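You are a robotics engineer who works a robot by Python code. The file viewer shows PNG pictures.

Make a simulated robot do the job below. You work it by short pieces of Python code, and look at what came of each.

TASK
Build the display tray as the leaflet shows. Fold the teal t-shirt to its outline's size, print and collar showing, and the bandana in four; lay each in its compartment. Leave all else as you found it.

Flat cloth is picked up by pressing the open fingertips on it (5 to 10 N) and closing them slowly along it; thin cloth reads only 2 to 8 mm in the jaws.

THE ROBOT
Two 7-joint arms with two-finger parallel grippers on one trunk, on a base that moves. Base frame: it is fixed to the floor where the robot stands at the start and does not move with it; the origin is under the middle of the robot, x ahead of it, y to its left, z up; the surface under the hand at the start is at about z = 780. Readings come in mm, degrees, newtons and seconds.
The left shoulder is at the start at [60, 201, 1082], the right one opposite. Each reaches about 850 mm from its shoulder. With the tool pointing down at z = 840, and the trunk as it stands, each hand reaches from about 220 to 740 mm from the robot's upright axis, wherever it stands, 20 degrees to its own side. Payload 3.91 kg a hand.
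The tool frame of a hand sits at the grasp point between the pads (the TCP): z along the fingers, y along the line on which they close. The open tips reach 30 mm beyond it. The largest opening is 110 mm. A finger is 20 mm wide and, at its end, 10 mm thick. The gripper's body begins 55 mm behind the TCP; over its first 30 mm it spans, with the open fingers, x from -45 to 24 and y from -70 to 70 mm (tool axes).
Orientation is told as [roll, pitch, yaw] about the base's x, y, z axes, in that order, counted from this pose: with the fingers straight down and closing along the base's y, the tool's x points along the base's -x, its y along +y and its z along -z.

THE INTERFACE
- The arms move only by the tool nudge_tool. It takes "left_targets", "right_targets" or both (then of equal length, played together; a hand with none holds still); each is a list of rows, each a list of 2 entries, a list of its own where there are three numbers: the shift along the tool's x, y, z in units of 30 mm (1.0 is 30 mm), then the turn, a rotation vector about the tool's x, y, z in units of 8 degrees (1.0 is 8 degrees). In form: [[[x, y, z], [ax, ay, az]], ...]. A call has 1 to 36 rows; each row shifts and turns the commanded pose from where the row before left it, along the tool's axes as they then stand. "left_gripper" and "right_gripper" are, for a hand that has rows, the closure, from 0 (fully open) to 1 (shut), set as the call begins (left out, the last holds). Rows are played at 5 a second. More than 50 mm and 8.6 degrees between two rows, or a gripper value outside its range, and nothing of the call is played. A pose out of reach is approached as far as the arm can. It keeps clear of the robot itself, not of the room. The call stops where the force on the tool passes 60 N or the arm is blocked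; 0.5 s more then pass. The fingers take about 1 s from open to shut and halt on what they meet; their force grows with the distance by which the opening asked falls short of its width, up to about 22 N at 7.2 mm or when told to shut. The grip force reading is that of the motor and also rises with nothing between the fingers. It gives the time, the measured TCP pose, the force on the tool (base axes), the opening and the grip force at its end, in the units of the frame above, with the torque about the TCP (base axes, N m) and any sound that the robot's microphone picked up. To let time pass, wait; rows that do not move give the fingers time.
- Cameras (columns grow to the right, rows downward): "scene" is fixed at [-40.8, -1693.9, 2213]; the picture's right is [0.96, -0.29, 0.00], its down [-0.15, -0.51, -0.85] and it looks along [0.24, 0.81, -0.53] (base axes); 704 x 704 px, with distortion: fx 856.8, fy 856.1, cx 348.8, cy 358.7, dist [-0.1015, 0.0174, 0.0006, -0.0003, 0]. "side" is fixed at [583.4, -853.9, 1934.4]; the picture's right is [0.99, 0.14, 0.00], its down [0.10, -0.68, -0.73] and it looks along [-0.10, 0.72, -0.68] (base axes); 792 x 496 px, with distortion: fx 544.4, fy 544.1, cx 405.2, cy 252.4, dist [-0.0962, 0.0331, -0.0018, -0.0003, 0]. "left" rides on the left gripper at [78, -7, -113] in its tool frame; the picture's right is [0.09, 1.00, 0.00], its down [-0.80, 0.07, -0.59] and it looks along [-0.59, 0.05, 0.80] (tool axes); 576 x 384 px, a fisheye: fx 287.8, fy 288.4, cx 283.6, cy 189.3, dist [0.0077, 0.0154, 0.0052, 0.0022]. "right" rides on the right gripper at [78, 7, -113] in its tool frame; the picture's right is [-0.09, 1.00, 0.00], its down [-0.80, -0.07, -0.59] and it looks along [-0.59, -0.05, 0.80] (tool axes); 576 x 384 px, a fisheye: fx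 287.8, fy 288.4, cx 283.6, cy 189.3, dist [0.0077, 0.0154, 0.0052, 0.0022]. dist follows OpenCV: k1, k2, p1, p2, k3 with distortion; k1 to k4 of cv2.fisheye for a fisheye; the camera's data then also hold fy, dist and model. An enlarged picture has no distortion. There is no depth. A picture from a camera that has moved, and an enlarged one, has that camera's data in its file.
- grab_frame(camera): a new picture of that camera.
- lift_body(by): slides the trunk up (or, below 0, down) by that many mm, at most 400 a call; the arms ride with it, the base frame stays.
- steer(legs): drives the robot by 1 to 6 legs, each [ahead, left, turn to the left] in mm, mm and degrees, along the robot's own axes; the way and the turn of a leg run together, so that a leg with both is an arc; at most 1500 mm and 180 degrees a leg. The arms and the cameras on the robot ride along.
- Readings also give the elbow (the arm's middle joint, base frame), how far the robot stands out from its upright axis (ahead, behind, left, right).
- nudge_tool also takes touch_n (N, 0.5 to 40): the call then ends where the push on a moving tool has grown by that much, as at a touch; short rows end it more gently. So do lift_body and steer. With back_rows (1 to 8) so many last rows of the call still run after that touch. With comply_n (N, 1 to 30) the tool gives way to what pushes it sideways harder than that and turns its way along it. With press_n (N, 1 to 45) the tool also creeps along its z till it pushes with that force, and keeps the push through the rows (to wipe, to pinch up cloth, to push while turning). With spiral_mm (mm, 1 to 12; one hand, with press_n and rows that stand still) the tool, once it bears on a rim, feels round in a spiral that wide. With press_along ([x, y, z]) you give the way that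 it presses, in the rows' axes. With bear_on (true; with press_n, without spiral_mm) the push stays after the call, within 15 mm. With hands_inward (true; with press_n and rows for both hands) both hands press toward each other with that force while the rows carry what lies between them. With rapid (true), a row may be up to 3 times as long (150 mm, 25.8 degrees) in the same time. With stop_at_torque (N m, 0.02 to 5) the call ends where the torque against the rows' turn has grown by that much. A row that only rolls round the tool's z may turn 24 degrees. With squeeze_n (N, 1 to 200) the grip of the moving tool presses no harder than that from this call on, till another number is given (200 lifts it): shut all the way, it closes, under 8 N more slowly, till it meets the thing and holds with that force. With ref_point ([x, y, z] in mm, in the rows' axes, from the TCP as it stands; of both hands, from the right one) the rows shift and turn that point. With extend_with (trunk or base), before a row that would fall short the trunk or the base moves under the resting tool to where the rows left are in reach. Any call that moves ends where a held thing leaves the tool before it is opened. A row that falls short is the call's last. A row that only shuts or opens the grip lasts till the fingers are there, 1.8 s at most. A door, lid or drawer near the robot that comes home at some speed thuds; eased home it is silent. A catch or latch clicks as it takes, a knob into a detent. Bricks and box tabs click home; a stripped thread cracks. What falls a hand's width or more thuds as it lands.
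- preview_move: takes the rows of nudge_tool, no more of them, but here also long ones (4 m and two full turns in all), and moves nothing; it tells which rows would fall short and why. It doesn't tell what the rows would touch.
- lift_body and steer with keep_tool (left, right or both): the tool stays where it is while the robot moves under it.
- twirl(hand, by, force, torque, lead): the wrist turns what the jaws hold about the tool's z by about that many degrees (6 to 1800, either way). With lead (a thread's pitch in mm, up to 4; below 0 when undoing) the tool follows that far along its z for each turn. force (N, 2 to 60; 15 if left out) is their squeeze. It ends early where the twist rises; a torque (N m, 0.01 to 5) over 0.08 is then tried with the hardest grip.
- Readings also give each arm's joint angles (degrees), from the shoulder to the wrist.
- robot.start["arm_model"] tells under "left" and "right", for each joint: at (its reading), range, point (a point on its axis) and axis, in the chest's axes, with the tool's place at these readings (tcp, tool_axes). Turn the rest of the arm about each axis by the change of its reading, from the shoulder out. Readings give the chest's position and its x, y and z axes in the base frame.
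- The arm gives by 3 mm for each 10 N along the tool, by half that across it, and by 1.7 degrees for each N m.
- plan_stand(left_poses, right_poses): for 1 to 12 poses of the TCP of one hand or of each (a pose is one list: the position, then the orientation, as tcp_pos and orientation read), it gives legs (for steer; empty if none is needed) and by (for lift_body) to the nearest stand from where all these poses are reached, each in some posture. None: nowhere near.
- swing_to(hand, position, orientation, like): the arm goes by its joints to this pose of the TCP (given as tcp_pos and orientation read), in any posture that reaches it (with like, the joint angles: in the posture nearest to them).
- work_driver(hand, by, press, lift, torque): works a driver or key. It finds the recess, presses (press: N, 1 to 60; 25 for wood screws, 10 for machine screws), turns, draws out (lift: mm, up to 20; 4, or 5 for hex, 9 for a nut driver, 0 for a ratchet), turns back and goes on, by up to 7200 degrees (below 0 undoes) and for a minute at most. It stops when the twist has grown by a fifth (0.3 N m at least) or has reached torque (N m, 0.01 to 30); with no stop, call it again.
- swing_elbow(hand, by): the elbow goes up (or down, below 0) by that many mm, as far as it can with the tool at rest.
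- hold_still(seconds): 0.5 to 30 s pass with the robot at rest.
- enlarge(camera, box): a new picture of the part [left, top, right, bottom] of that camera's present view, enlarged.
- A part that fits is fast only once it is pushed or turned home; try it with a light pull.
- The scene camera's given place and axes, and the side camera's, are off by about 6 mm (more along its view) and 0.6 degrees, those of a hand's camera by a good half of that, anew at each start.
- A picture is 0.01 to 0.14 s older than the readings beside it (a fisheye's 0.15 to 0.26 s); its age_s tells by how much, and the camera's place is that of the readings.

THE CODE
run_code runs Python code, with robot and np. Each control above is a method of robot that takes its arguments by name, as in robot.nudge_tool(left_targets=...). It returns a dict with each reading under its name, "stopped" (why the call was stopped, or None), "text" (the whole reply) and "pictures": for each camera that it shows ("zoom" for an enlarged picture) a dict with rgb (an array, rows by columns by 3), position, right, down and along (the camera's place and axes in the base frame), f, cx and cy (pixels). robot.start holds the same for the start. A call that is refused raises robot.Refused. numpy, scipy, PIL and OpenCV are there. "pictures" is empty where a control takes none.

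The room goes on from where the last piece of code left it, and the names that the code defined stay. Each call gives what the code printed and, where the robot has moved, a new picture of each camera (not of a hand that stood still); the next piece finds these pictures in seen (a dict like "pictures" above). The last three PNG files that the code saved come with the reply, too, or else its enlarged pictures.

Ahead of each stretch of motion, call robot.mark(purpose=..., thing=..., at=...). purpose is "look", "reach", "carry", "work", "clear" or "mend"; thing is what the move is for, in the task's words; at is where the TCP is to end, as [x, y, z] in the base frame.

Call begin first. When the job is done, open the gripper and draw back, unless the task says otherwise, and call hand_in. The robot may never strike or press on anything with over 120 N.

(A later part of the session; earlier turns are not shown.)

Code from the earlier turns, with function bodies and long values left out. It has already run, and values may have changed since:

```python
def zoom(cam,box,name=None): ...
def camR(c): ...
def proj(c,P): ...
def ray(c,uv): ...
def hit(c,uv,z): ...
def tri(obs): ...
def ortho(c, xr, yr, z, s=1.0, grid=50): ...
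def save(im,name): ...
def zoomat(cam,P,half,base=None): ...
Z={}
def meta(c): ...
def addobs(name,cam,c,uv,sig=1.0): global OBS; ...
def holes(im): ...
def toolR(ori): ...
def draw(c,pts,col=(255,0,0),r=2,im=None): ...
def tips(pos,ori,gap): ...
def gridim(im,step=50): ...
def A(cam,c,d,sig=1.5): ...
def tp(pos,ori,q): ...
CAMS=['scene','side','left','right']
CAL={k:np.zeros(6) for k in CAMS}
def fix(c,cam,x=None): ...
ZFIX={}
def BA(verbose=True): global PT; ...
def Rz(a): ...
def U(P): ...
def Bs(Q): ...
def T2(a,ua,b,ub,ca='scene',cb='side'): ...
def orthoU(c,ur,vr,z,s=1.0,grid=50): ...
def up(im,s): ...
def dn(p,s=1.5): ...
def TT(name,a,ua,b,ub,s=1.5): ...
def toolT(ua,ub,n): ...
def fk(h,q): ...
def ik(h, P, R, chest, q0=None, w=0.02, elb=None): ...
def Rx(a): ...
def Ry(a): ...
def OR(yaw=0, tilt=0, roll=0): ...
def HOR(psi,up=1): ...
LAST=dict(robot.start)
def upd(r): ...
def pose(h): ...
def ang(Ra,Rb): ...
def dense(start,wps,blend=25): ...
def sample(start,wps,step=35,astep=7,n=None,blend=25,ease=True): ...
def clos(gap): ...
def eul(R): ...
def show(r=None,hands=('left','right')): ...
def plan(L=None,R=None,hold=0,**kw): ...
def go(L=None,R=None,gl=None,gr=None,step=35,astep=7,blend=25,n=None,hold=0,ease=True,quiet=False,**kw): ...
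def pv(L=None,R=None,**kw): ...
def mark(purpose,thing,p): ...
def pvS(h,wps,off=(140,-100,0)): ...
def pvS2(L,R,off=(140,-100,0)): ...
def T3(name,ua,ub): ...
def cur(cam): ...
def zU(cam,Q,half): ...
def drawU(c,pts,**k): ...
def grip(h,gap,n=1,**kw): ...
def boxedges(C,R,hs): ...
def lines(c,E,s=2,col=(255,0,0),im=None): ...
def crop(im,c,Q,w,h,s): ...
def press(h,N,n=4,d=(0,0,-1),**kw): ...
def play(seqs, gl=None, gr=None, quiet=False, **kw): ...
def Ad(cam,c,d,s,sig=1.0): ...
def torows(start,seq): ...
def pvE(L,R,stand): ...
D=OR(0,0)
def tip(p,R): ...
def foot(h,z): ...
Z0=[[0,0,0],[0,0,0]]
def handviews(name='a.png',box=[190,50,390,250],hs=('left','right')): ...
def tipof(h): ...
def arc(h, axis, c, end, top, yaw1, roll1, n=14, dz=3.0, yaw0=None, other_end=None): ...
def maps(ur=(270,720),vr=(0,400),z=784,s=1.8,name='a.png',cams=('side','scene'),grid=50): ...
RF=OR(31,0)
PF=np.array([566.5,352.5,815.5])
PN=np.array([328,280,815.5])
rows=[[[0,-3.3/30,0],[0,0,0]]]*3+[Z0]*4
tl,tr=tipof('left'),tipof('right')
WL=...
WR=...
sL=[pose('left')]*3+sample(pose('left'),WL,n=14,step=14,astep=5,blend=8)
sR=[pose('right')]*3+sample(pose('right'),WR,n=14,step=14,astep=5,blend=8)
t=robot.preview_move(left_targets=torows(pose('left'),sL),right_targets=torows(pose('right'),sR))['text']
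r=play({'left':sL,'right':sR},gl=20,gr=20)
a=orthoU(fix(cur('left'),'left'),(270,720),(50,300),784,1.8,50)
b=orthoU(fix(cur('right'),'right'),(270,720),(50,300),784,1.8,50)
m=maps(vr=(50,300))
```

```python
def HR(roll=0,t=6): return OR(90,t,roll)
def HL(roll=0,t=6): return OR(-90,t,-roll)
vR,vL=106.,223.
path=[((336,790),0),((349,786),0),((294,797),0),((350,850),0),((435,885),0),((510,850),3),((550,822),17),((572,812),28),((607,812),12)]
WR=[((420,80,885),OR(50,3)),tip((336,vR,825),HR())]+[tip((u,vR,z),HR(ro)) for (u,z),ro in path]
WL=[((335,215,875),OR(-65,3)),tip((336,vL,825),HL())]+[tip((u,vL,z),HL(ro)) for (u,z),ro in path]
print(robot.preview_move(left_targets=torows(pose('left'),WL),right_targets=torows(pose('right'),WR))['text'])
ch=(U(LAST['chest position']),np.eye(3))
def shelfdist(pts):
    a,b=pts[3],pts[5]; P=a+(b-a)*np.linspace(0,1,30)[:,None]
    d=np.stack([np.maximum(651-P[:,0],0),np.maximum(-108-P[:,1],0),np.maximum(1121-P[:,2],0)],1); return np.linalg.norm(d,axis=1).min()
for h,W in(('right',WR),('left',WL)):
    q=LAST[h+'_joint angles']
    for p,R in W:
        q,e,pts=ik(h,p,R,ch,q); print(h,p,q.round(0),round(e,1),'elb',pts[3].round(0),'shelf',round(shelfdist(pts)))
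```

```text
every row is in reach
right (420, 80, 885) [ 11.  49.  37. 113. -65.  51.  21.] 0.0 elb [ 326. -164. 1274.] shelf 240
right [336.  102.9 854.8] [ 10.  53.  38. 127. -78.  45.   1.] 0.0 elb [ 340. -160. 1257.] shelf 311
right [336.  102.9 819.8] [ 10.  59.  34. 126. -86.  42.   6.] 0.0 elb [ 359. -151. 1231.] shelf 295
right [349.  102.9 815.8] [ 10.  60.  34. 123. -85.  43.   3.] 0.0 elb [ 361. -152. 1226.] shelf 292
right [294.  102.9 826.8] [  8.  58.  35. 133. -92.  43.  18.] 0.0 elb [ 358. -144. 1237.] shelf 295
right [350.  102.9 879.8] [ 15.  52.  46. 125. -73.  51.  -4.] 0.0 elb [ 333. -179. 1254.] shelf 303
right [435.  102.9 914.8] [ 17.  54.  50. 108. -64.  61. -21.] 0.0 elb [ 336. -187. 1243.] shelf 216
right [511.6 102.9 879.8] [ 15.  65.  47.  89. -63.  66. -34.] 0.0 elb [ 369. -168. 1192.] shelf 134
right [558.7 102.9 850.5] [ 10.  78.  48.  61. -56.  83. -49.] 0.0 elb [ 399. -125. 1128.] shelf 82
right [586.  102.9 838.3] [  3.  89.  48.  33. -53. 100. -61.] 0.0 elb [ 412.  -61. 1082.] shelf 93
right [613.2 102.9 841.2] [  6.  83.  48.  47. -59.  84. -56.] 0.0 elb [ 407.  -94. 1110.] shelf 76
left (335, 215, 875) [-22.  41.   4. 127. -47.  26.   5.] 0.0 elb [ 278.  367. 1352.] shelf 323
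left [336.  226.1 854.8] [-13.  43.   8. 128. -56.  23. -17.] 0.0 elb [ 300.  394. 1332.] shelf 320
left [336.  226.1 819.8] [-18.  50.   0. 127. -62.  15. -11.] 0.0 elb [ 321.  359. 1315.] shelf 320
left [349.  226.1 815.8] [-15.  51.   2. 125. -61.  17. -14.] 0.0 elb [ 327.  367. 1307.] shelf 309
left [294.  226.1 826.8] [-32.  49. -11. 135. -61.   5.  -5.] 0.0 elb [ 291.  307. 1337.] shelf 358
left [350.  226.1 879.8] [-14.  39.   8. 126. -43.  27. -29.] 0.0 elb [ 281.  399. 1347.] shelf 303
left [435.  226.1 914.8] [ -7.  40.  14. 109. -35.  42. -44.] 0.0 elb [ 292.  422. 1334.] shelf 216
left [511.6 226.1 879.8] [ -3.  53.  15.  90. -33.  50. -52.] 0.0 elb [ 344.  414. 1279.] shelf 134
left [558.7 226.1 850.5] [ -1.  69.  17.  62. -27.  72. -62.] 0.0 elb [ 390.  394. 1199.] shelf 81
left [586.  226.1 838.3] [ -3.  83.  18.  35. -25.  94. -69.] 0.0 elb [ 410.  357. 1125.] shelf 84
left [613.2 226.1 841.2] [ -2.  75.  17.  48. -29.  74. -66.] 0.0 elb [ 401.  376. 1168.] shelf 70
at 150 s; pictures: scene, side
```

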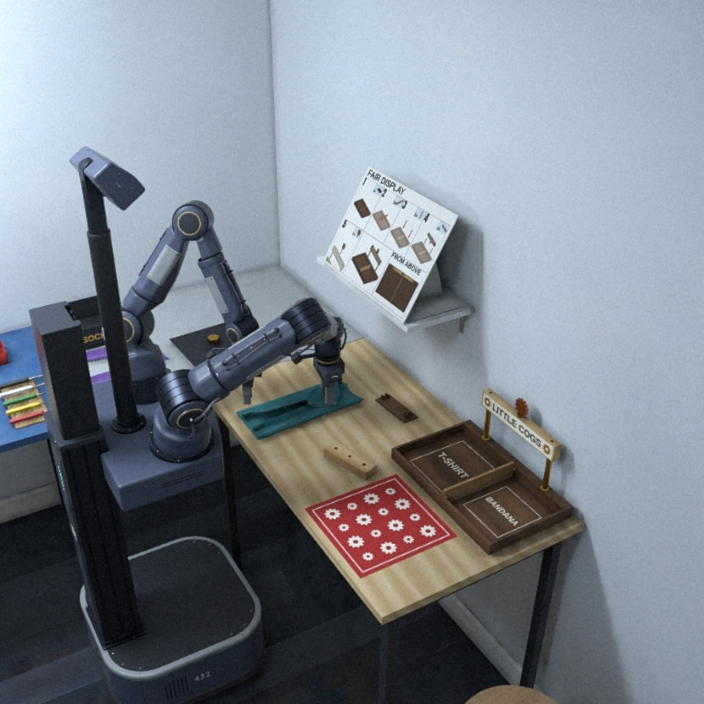

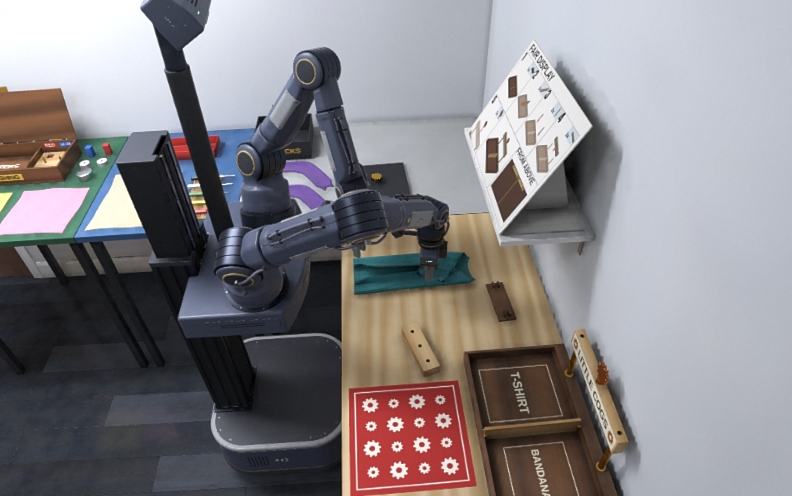

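```python
mark('reach','teal t-shirt',(336,103,816))
WR=[((420,80,885),OR(50,3)),tip((338,vR-4,830),HR()),tip((336,vR,793),HR())]
WL=[((335,215,875),OR(-65,3)),tip((336,vL+2,830),HL()),tip((336,vL,793),HL())]
r=go(L=WL,R=WR,gl=34,gr=34,blend=15,step=30)
r=upd(robot.nudge_tool(left_targets=[Z0]*7,right_targets=[Z0]*7,press_n=8)); show(r); print(tipof('left'),tipof('right'))
zs=handviews()
```

```text
left p [336.5 225.1 822.5] rpy [  0.1  -6.1 -89.8] F [ 0.2 -0.3 -0.1] T [0.05, 0.03, 0.01] gap 34.4 gf 0.1 elb [ 318.2  364.8 1316. ] q [-16.9  49.3   1.6 127.4 -63.6  16.3  -8.8]
right p [337.1 102.4 822.4] rpy [-0.1 -5.9 90.1] F [-0.  -0.2  0.5] T [0.01, -0.0, 0.01] gap 33.6 gf 0.1 elb [ 356.6 -149.  1236. ] q [  9.4  57.9  33.8 126.3 -85.7  42.2   6.1]
t 154.1 chest [  15.9  157.  1083. ]
  | left joints allow a turn about the tool's z of: [170.0, -310.0]
  | right joints allow a turn about the tool's z of: [300.0, -170.0]
left p [336.  223.6 815. ] rpy [  0.2  -6.1 -89.9] F [-0.1  0.5  7.8] T [0.04, 0.01, -0.01] gap 34.4 gf 0.0 elb [ 323.   354.4 1312. ] q [-18.4  51.   -0.4 127.  -65.1  14.4  -7. ]
right p [336.7 104.  814.6] rpy [-0.1 -5.8 90.1] F [ 0.9 -1.4  7.6] T [-0.05, 0.02, 0.02] gap 33.6 gf 0.0 elb [ 361.6 -145.1 1230. ] q [  8.9  59.3  32.6 125.8 -87.6  41.7   7.5]
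t 155.7 chest [  15.4  157.  1083.2]
  | left_mean force: [-0.07, 0.15, 3.39]
  | right_mean force: [0.39, -0.41, 3.17]
  | left joints allow a turn about the tool's z of: [170.0, -310.0]
  | right joints allow a turn about the tool's z of: [310.0, -180.0]
[336.1 220.5 785.2] [336.8 107.1 784.8]
at 156 s; pictures: scene, right, left, side, a.png
```

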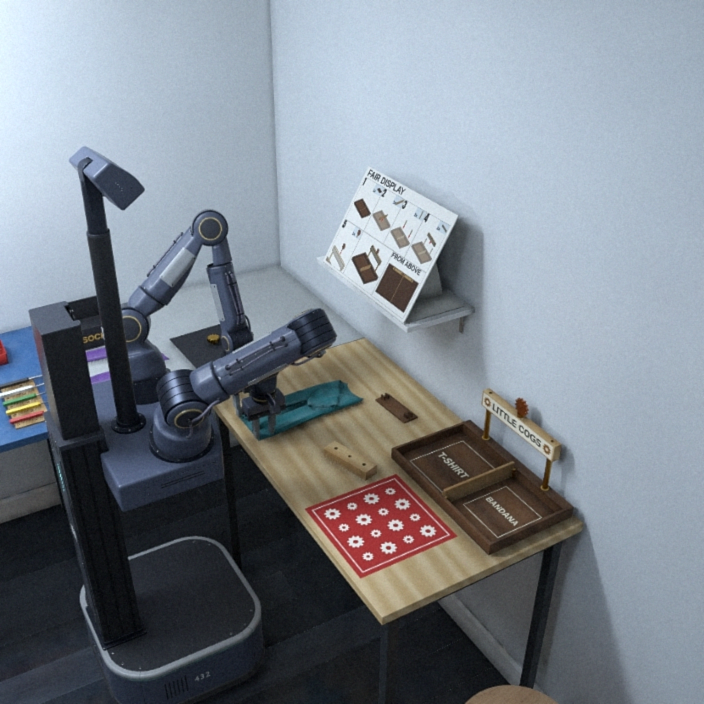

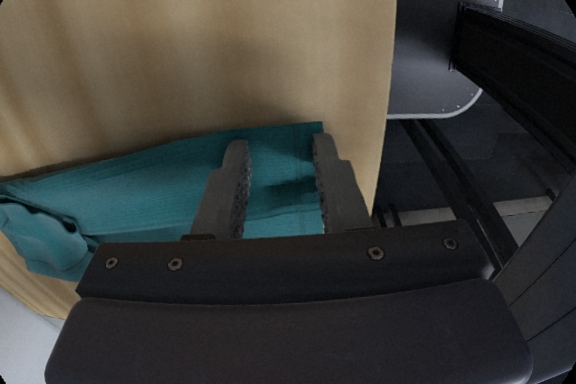

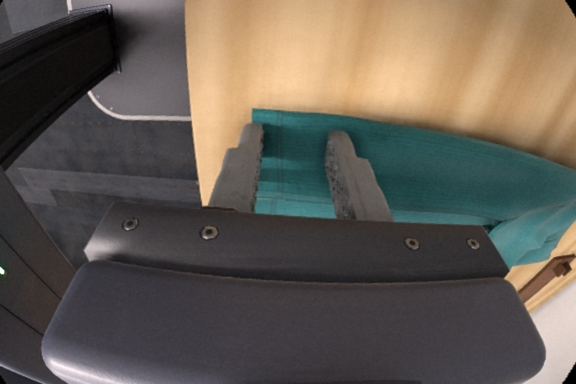

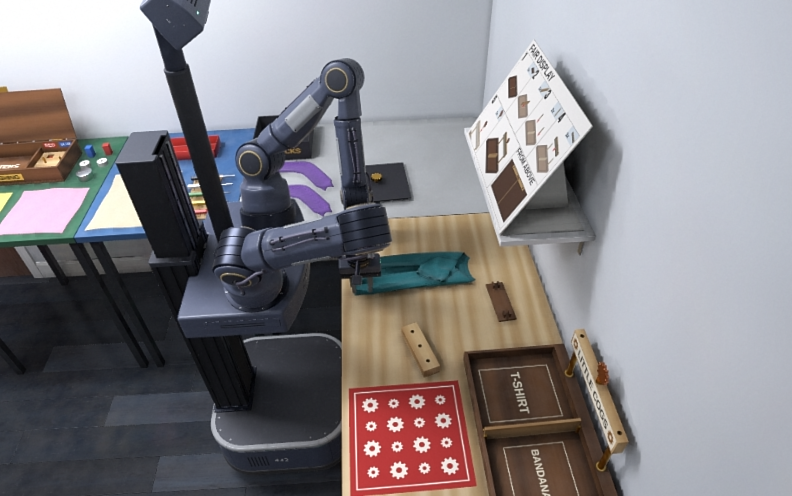

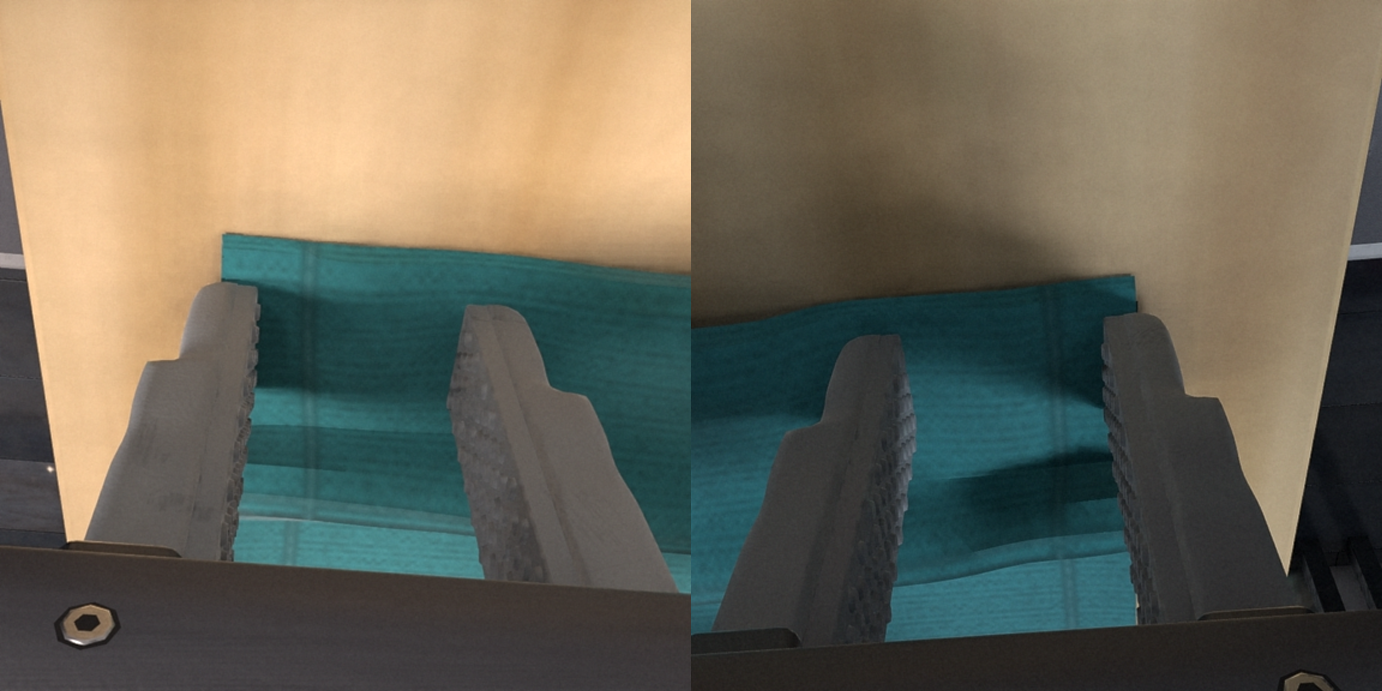

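```python
mark('work','teal t-shirt',pose('right')[0])
r=upd(robot.nudge_tool(left_targets=[Z0]*7,right_targets=[Z0]*7,left_gripper=1,right_gripper=1,press_n=8,squeeze_n=7.5)); show(r); print(tipof('left'),tipof('right'))
zs=handviews()
Z['sc_s']=zU('scene',(450,150,790),70); save(up(Z['sc_s']['rgb'],1.3),'b.png')
```

```text
left p [335.7 223.4 814.6] rpy [  0.1  -6.1 -90.2] F [-0.4  0.3  7.2] T [0.01, 0.01, 0.01] gap 2.8 gf 7.4 elb [ 323.   354.4 1311. ] q [-18.3  51.   -0.2 127.  -65.1  14.5  -7.3]
right p [336.6 104.2 814.5] rpy [ 0.1 -6.  90.2] F [-0.4  0.3  8.1] T [0.04, -0.02, -0.01] gap 5.6 gf 6.8 elb [ 361.6 -145.1 1230. ] q [  9.   59.2  32.6 125.7 -87.1  41.5   6.9]
t 159.7 chest [  15.3  157.1 1083. ]
  | left_mean force: [-0.48, 0.25, 7.46]
  | right_mean force: [-0.43, -0.29, 7.66]
  | left joints allow a turn about the tool's z of: [170.0, -310.0]
  | right joints allow a turn about the tool's z of: [310.0, -180.0]
[335.7 220.2 784.8] [336.5 107.3 784.7]
at 160 s; pictures: scene, right, left, side, a.png, b.png
```

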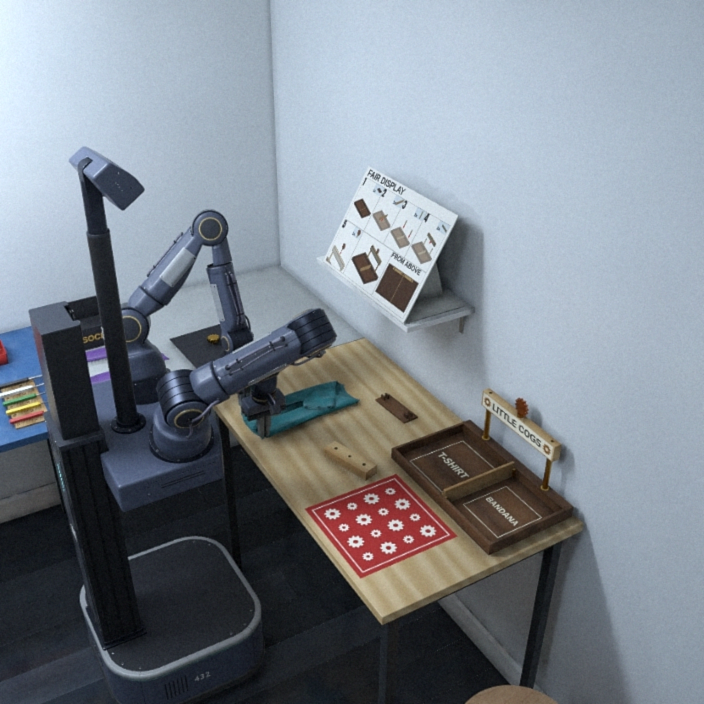

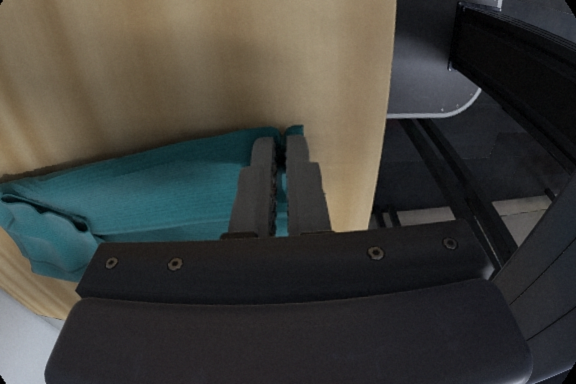

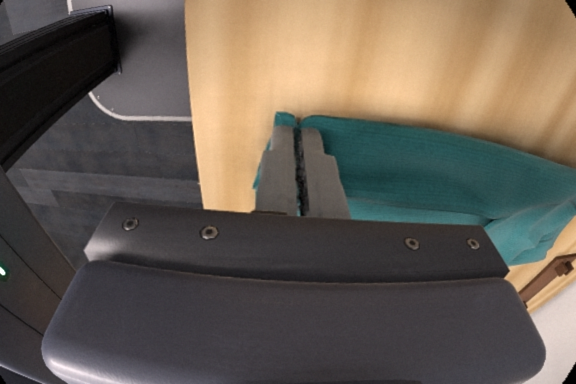

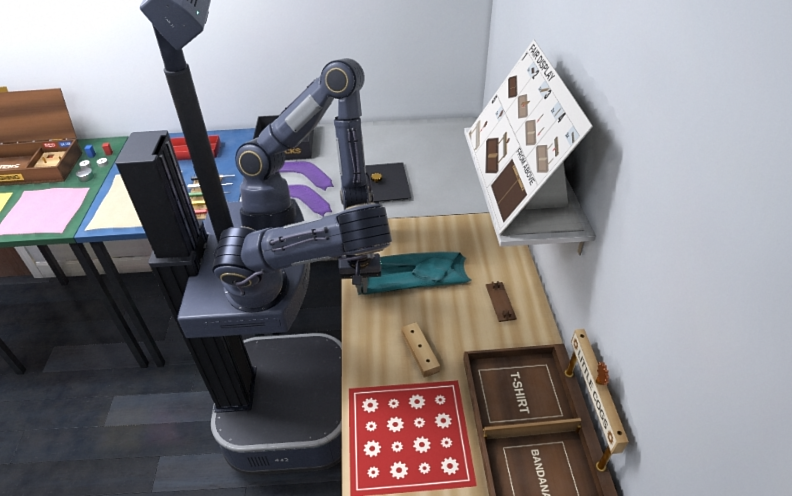

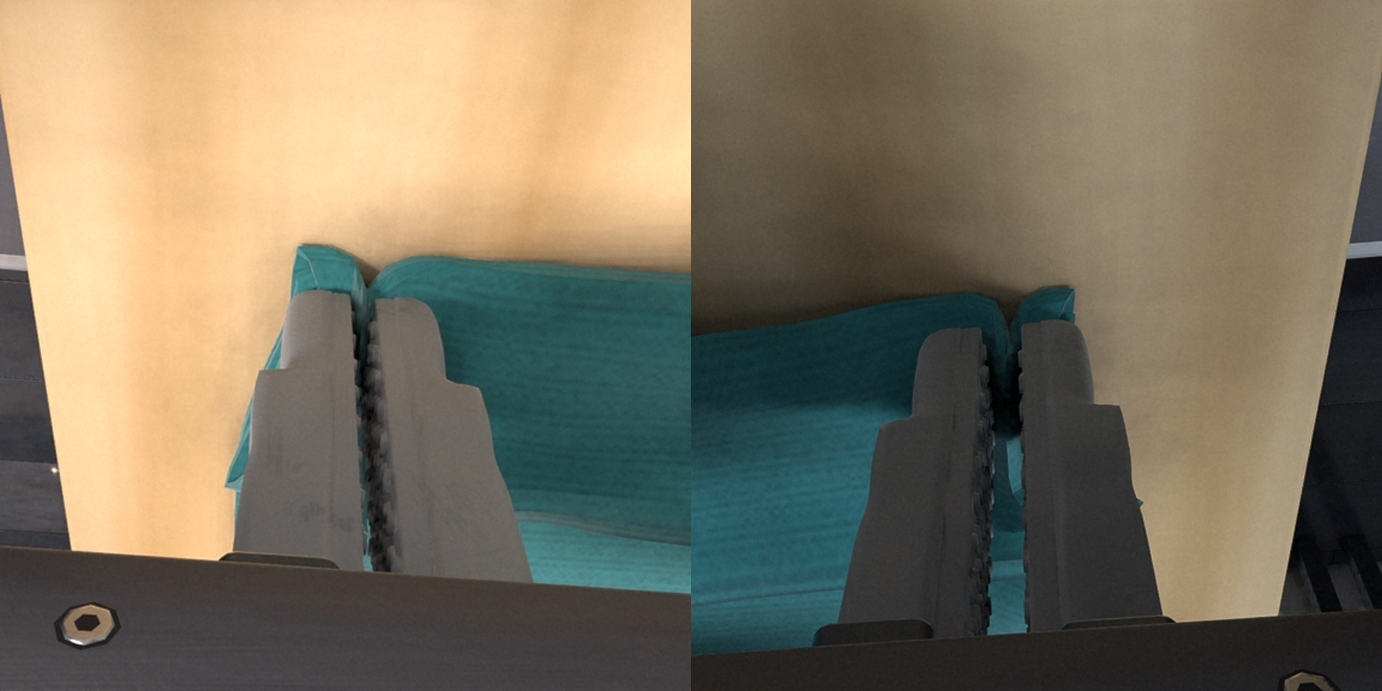

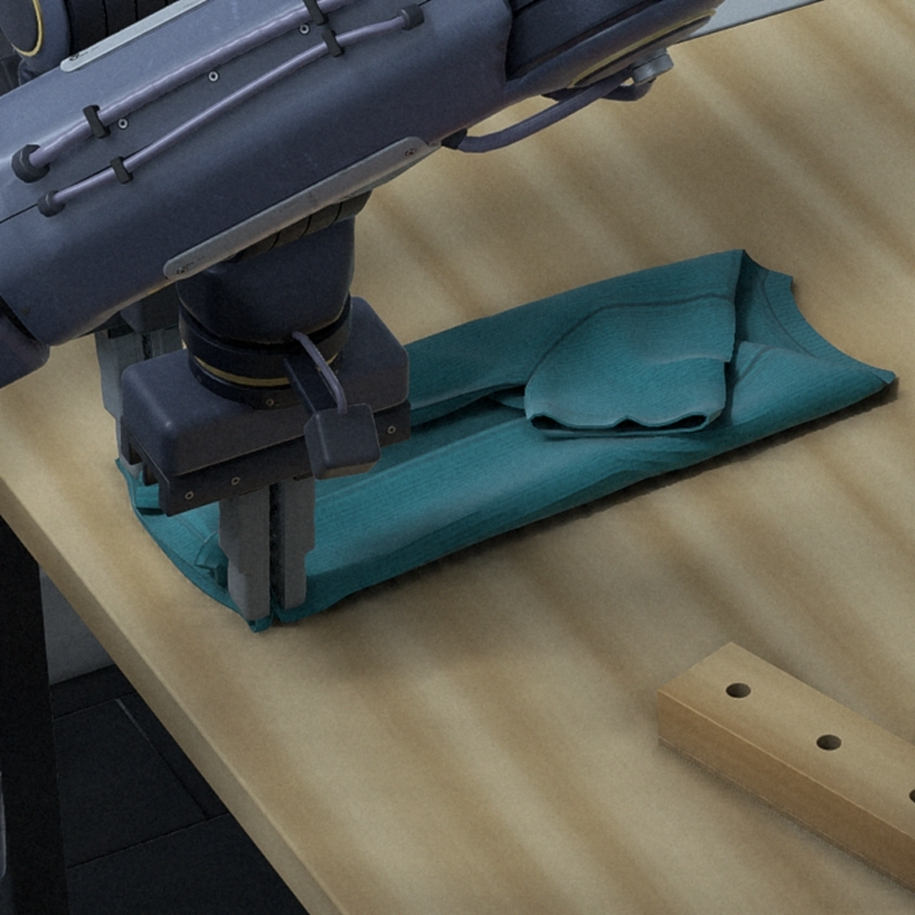

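```python
vL,vR=220.3,107.2
r=go(L=[tip((322,vL,800),HL()),tip((294,vL,806),HL())],R=[tip((322,vR,800),HR()),tip((294,vR,806),HR())],step=12,blend=8); print(tipof('left'),tipof('right'))
zs=handviews(name='c.png')
m=maps(ur=(250,700),vr=(50,300))
Z['sc_s']=zU('scene',(420,150,790),70); save(up(Z['sc_s']['rgb'],1.3),'b.png')
```

```text
left p [294.5 223.4 833.1] rpy [  0.1  -6.1 -90.2] F [ 0.3 -0.2 -0.1] T [0.02, 0.01, 0.01] gap 2.5 gf 7.3 elb [ 293.4  328.4 1338. ] q [-27.9  47.3  -5.6 134.8 -67.8   9.4   1.6]
right p [294.6 103.6 832.9] rpy [-0.1 -6.3 89.7] F [-0.  -0.2  0.3] T [0.03, -0.02, 0.0] gap 5.3 gf 6.3 elb [ 351.8 -138.7 1251. ] q [  6.5  55.8  34.  133.9 -90.5  41.   17.7]
t 161.9 chest [  15.7  157.1 1083. ]
  | left joints allow a turn about the tool's z of: [180.0, -310.0]
  | right joints allow a turn about the tool's z of: [150.0, -190.0]
[294.5 220.2 803.3] [294.6 106.9 803.1]
at 164 s; pictures: scene, right, left, side, c.png, a.png, b.png
```

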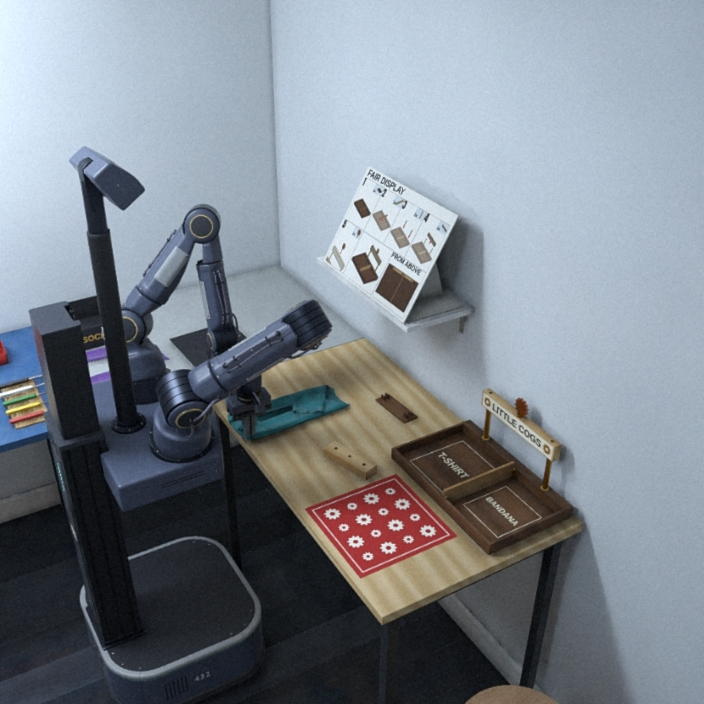

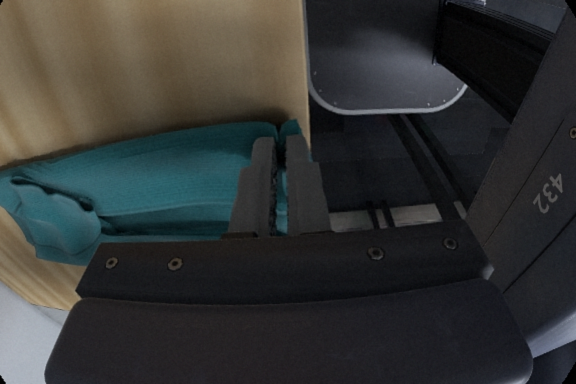

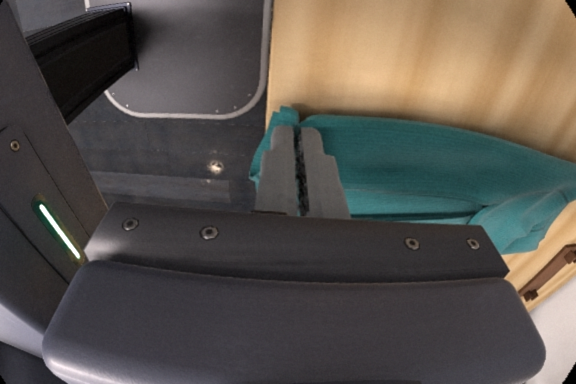

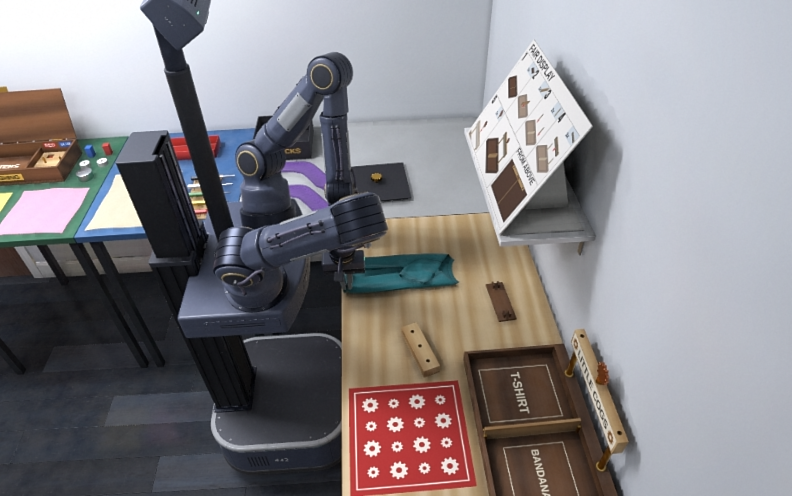

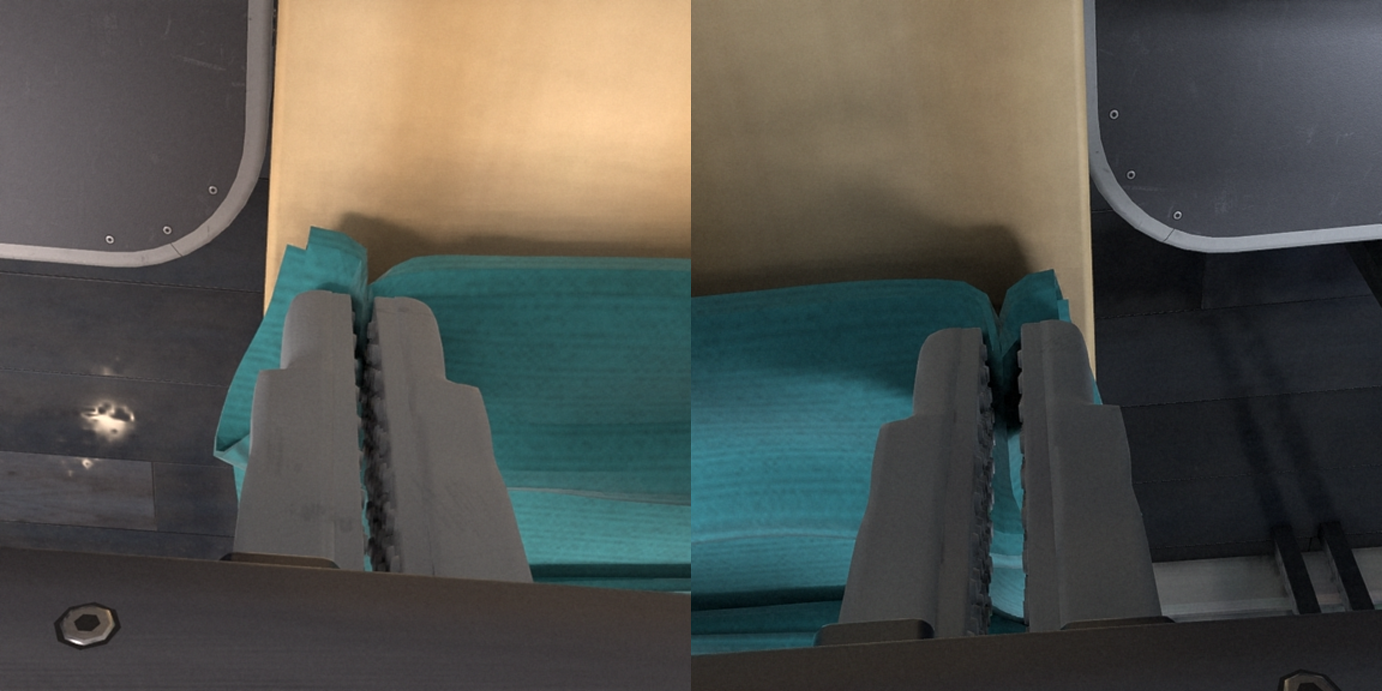

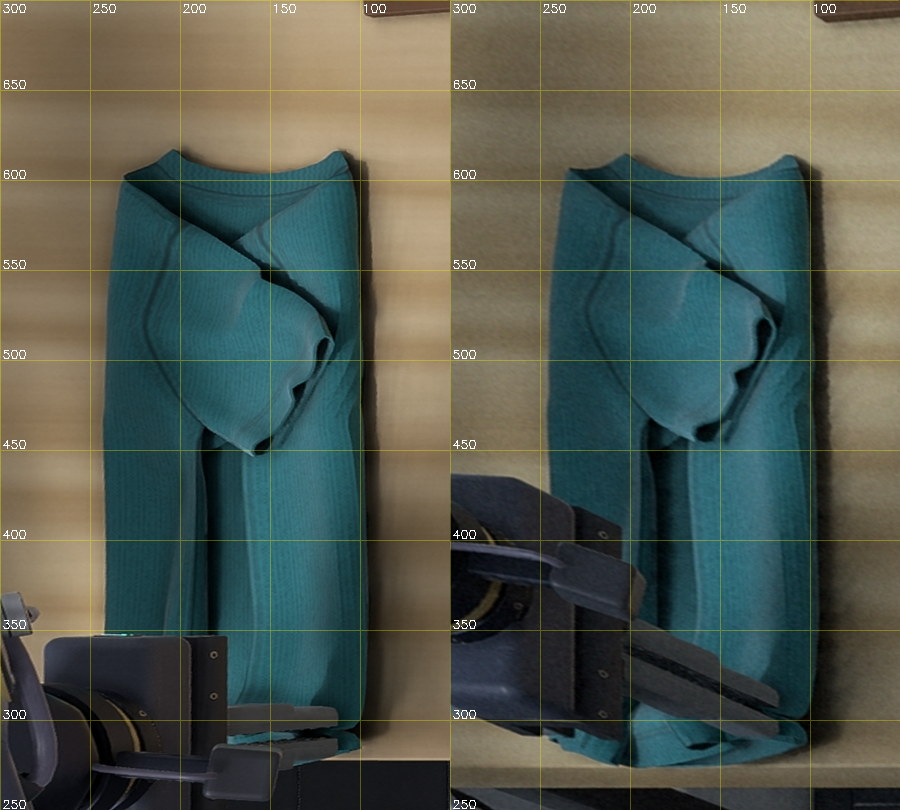

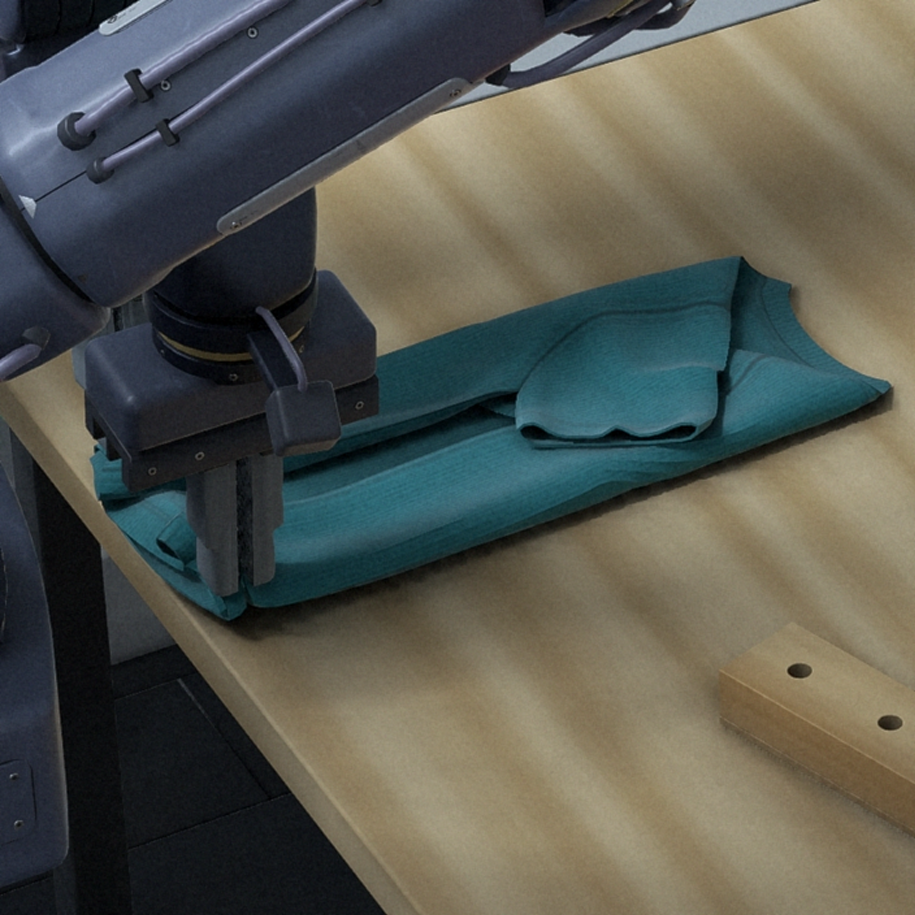

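```python
path=[((322,860),0),((378,903),0),((440,913),0),((495,890),2)]
mark('work','teal t-shirt',(592,104,842))
r=go(L=[tip((u,vL,z+3),HL(ro)) for (u,z),ro in path],R=[tip((u,vR,z+3),HR(ro)) for (u,z),ro in path],step=22,blend=20); print(tipof('left'),tipof('right'))
m=maps(ur=(350,700),vr=(50,300))
Z['sc_s']=zU('scene',(480,150,830),70); save(up(Z['sc_s']['rgb'],1.3),'b.png')
```

```text
left p [495.5 225.1 922.4] rpy [ -2.   -5.9 -89.6] F [-0.  -0.2  0.1] T [0.03, -0.02, 0.01] gap 2.5 gf 7.8 elb [ 321.1  434.9 1300. ] q [ -0.8  47.1  21.9  94.1 -36.7  53.6 -47.1]
right p [495.5 104.9 923.6] rpy [ 1.7 -5.6 90.1] F [-0.5 -0.3  0.2] T [0.04, -0.07, -0.01] gap 5.3 gf 6.5 elb [ 348.7 -165.7 1239. ] q [ 12.5  56.1  46.3  93.3 -57.2  65.6 -33. ]
t 167.3 chest [  16.5  157.1 1082.2]
  | left joints allow a turn about the tool's z of: [140.0, -290.0]
  | right joints allow a turn about the tool's z of: [290.0, -140.0]
[494.5 222.  892.6] [494.6 107.8 893.8]
at 167 s; pictures: scene, right, left, side, a.png, b.png
```

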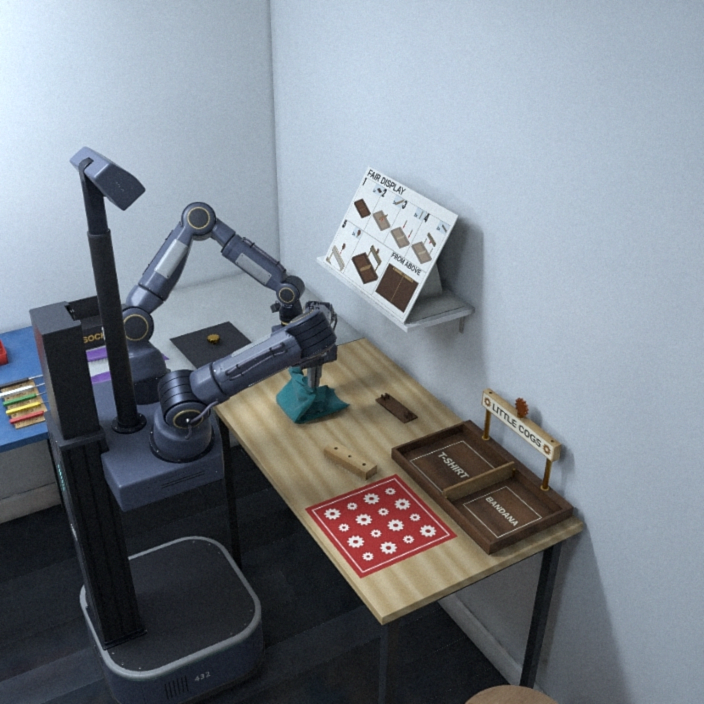

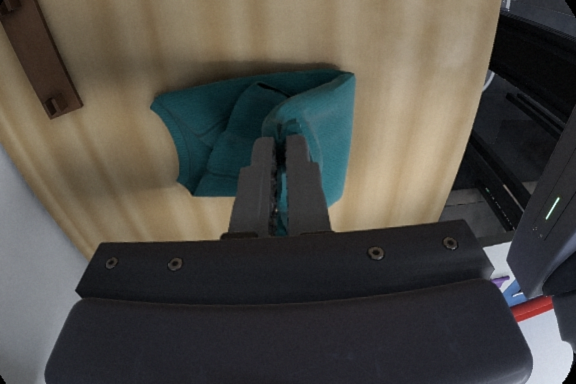

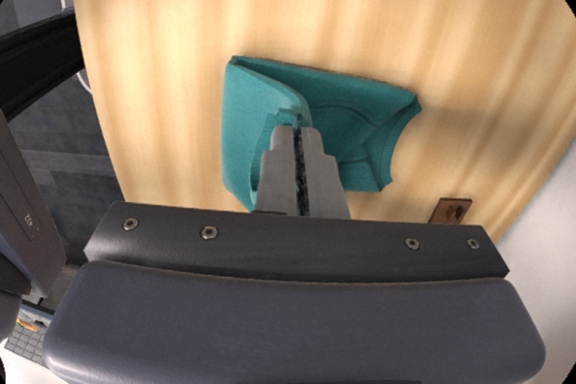

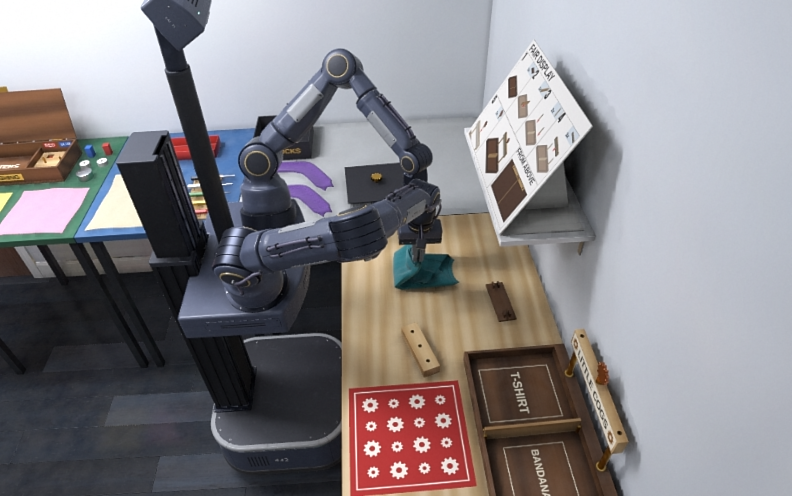

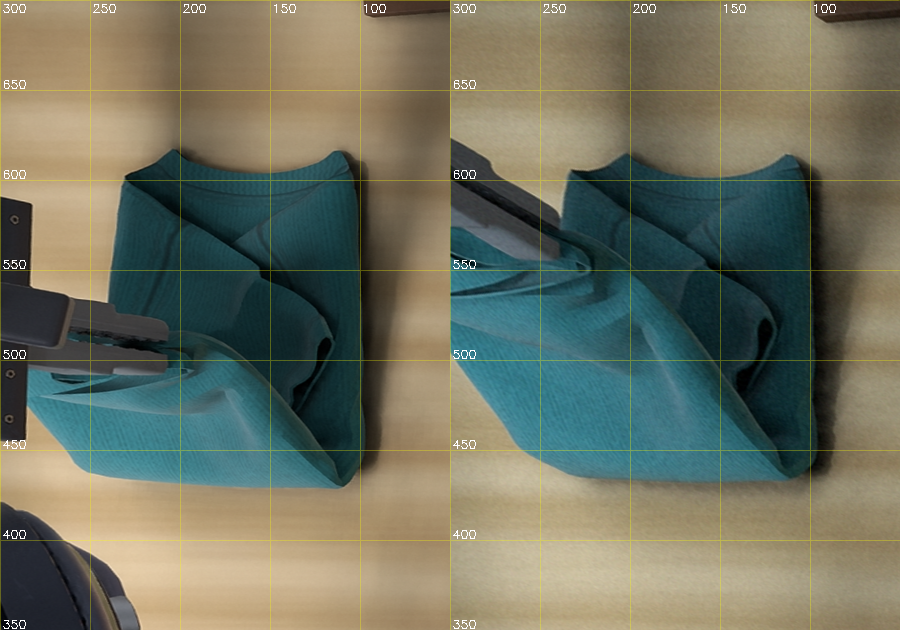

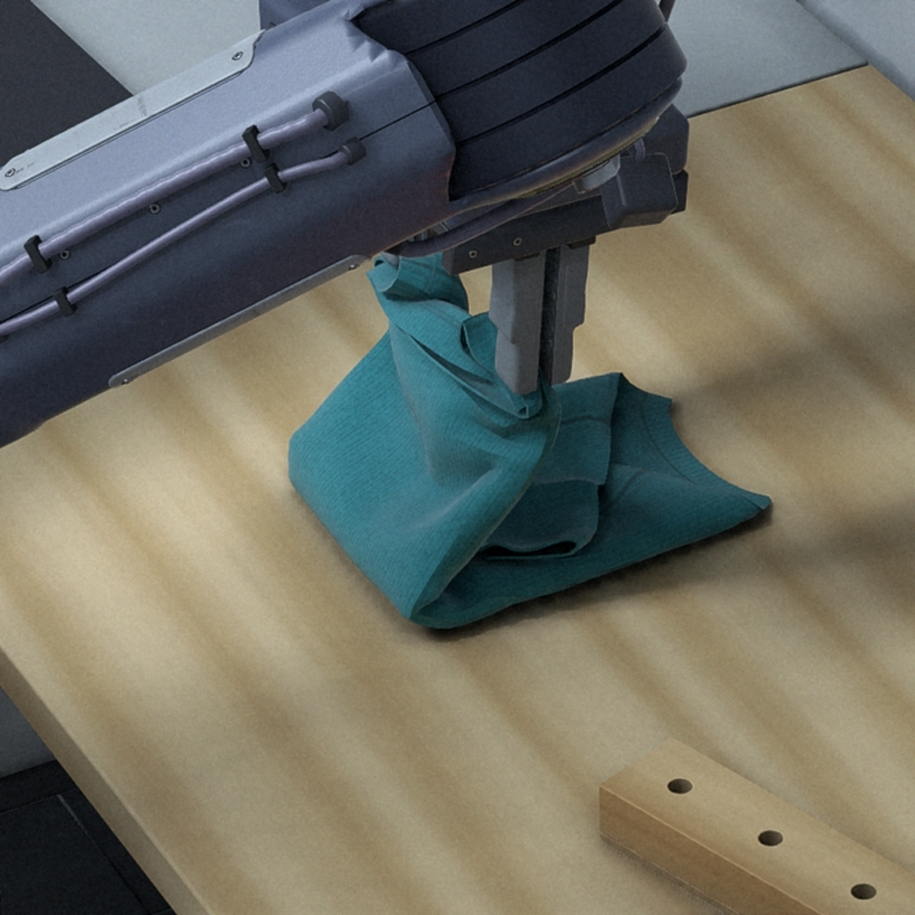

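```python
path=[((532,862),9),((560,834),19),((578,818),28)]
r=go(L=[tip((u,vL+2,z),HL(ro)) for (u,z),ro in path],R=[tip((u,vR+2,z),HR(ro)) for (u,z),ro in path],step=18,astep=4,blend=15); print(tipof('left'),tipof('right'))
zs=handviews(name='c.png',box=[130,0,430,300])
m=maps(ur=(350,700),vr=(50,300))
Z['sc_s']=zU('scene',(530,150,810),60); save(up(Z['sc_s']['rgb'],1.3),'b.png')
```

```text
left p [592.5 225.4 844.8] rpy [-28.   -5.4 -86.9] F [-1.   0.   0.1] T [0.01, -0.14, 0.02] gap 2.5 gf 6.6 elb [ 409.3  359.1 1122. ] q [ -2.3  83.6  21.5  33.  -27.9  95.7 -67.8]
right p [591.4 106.2 843.5] rpy [28.3 -5.2 87. ] F [-0.4 -0.3  0.2] T [0.04, -0.05, -0.03] gap 5.0 gf 6.7 elb [ 412.1  -51.  1093. ] q [  0.6  87.8  41.6  31.1 -46.5  99.9 -62.2]
t 170.2 chest [  17.3  157.2 1082.2]
  | left joints allow a turn about the tool's z of: [110.0, -250.0]
  | right joints allow a turn about the tool's z of: [240.0, -110.0]
[578.6 222.1 818.4] [577.4 109.3 817.2]
at 170 s; pictures: scene, right, left, side, c.png, a.png, b.png
```

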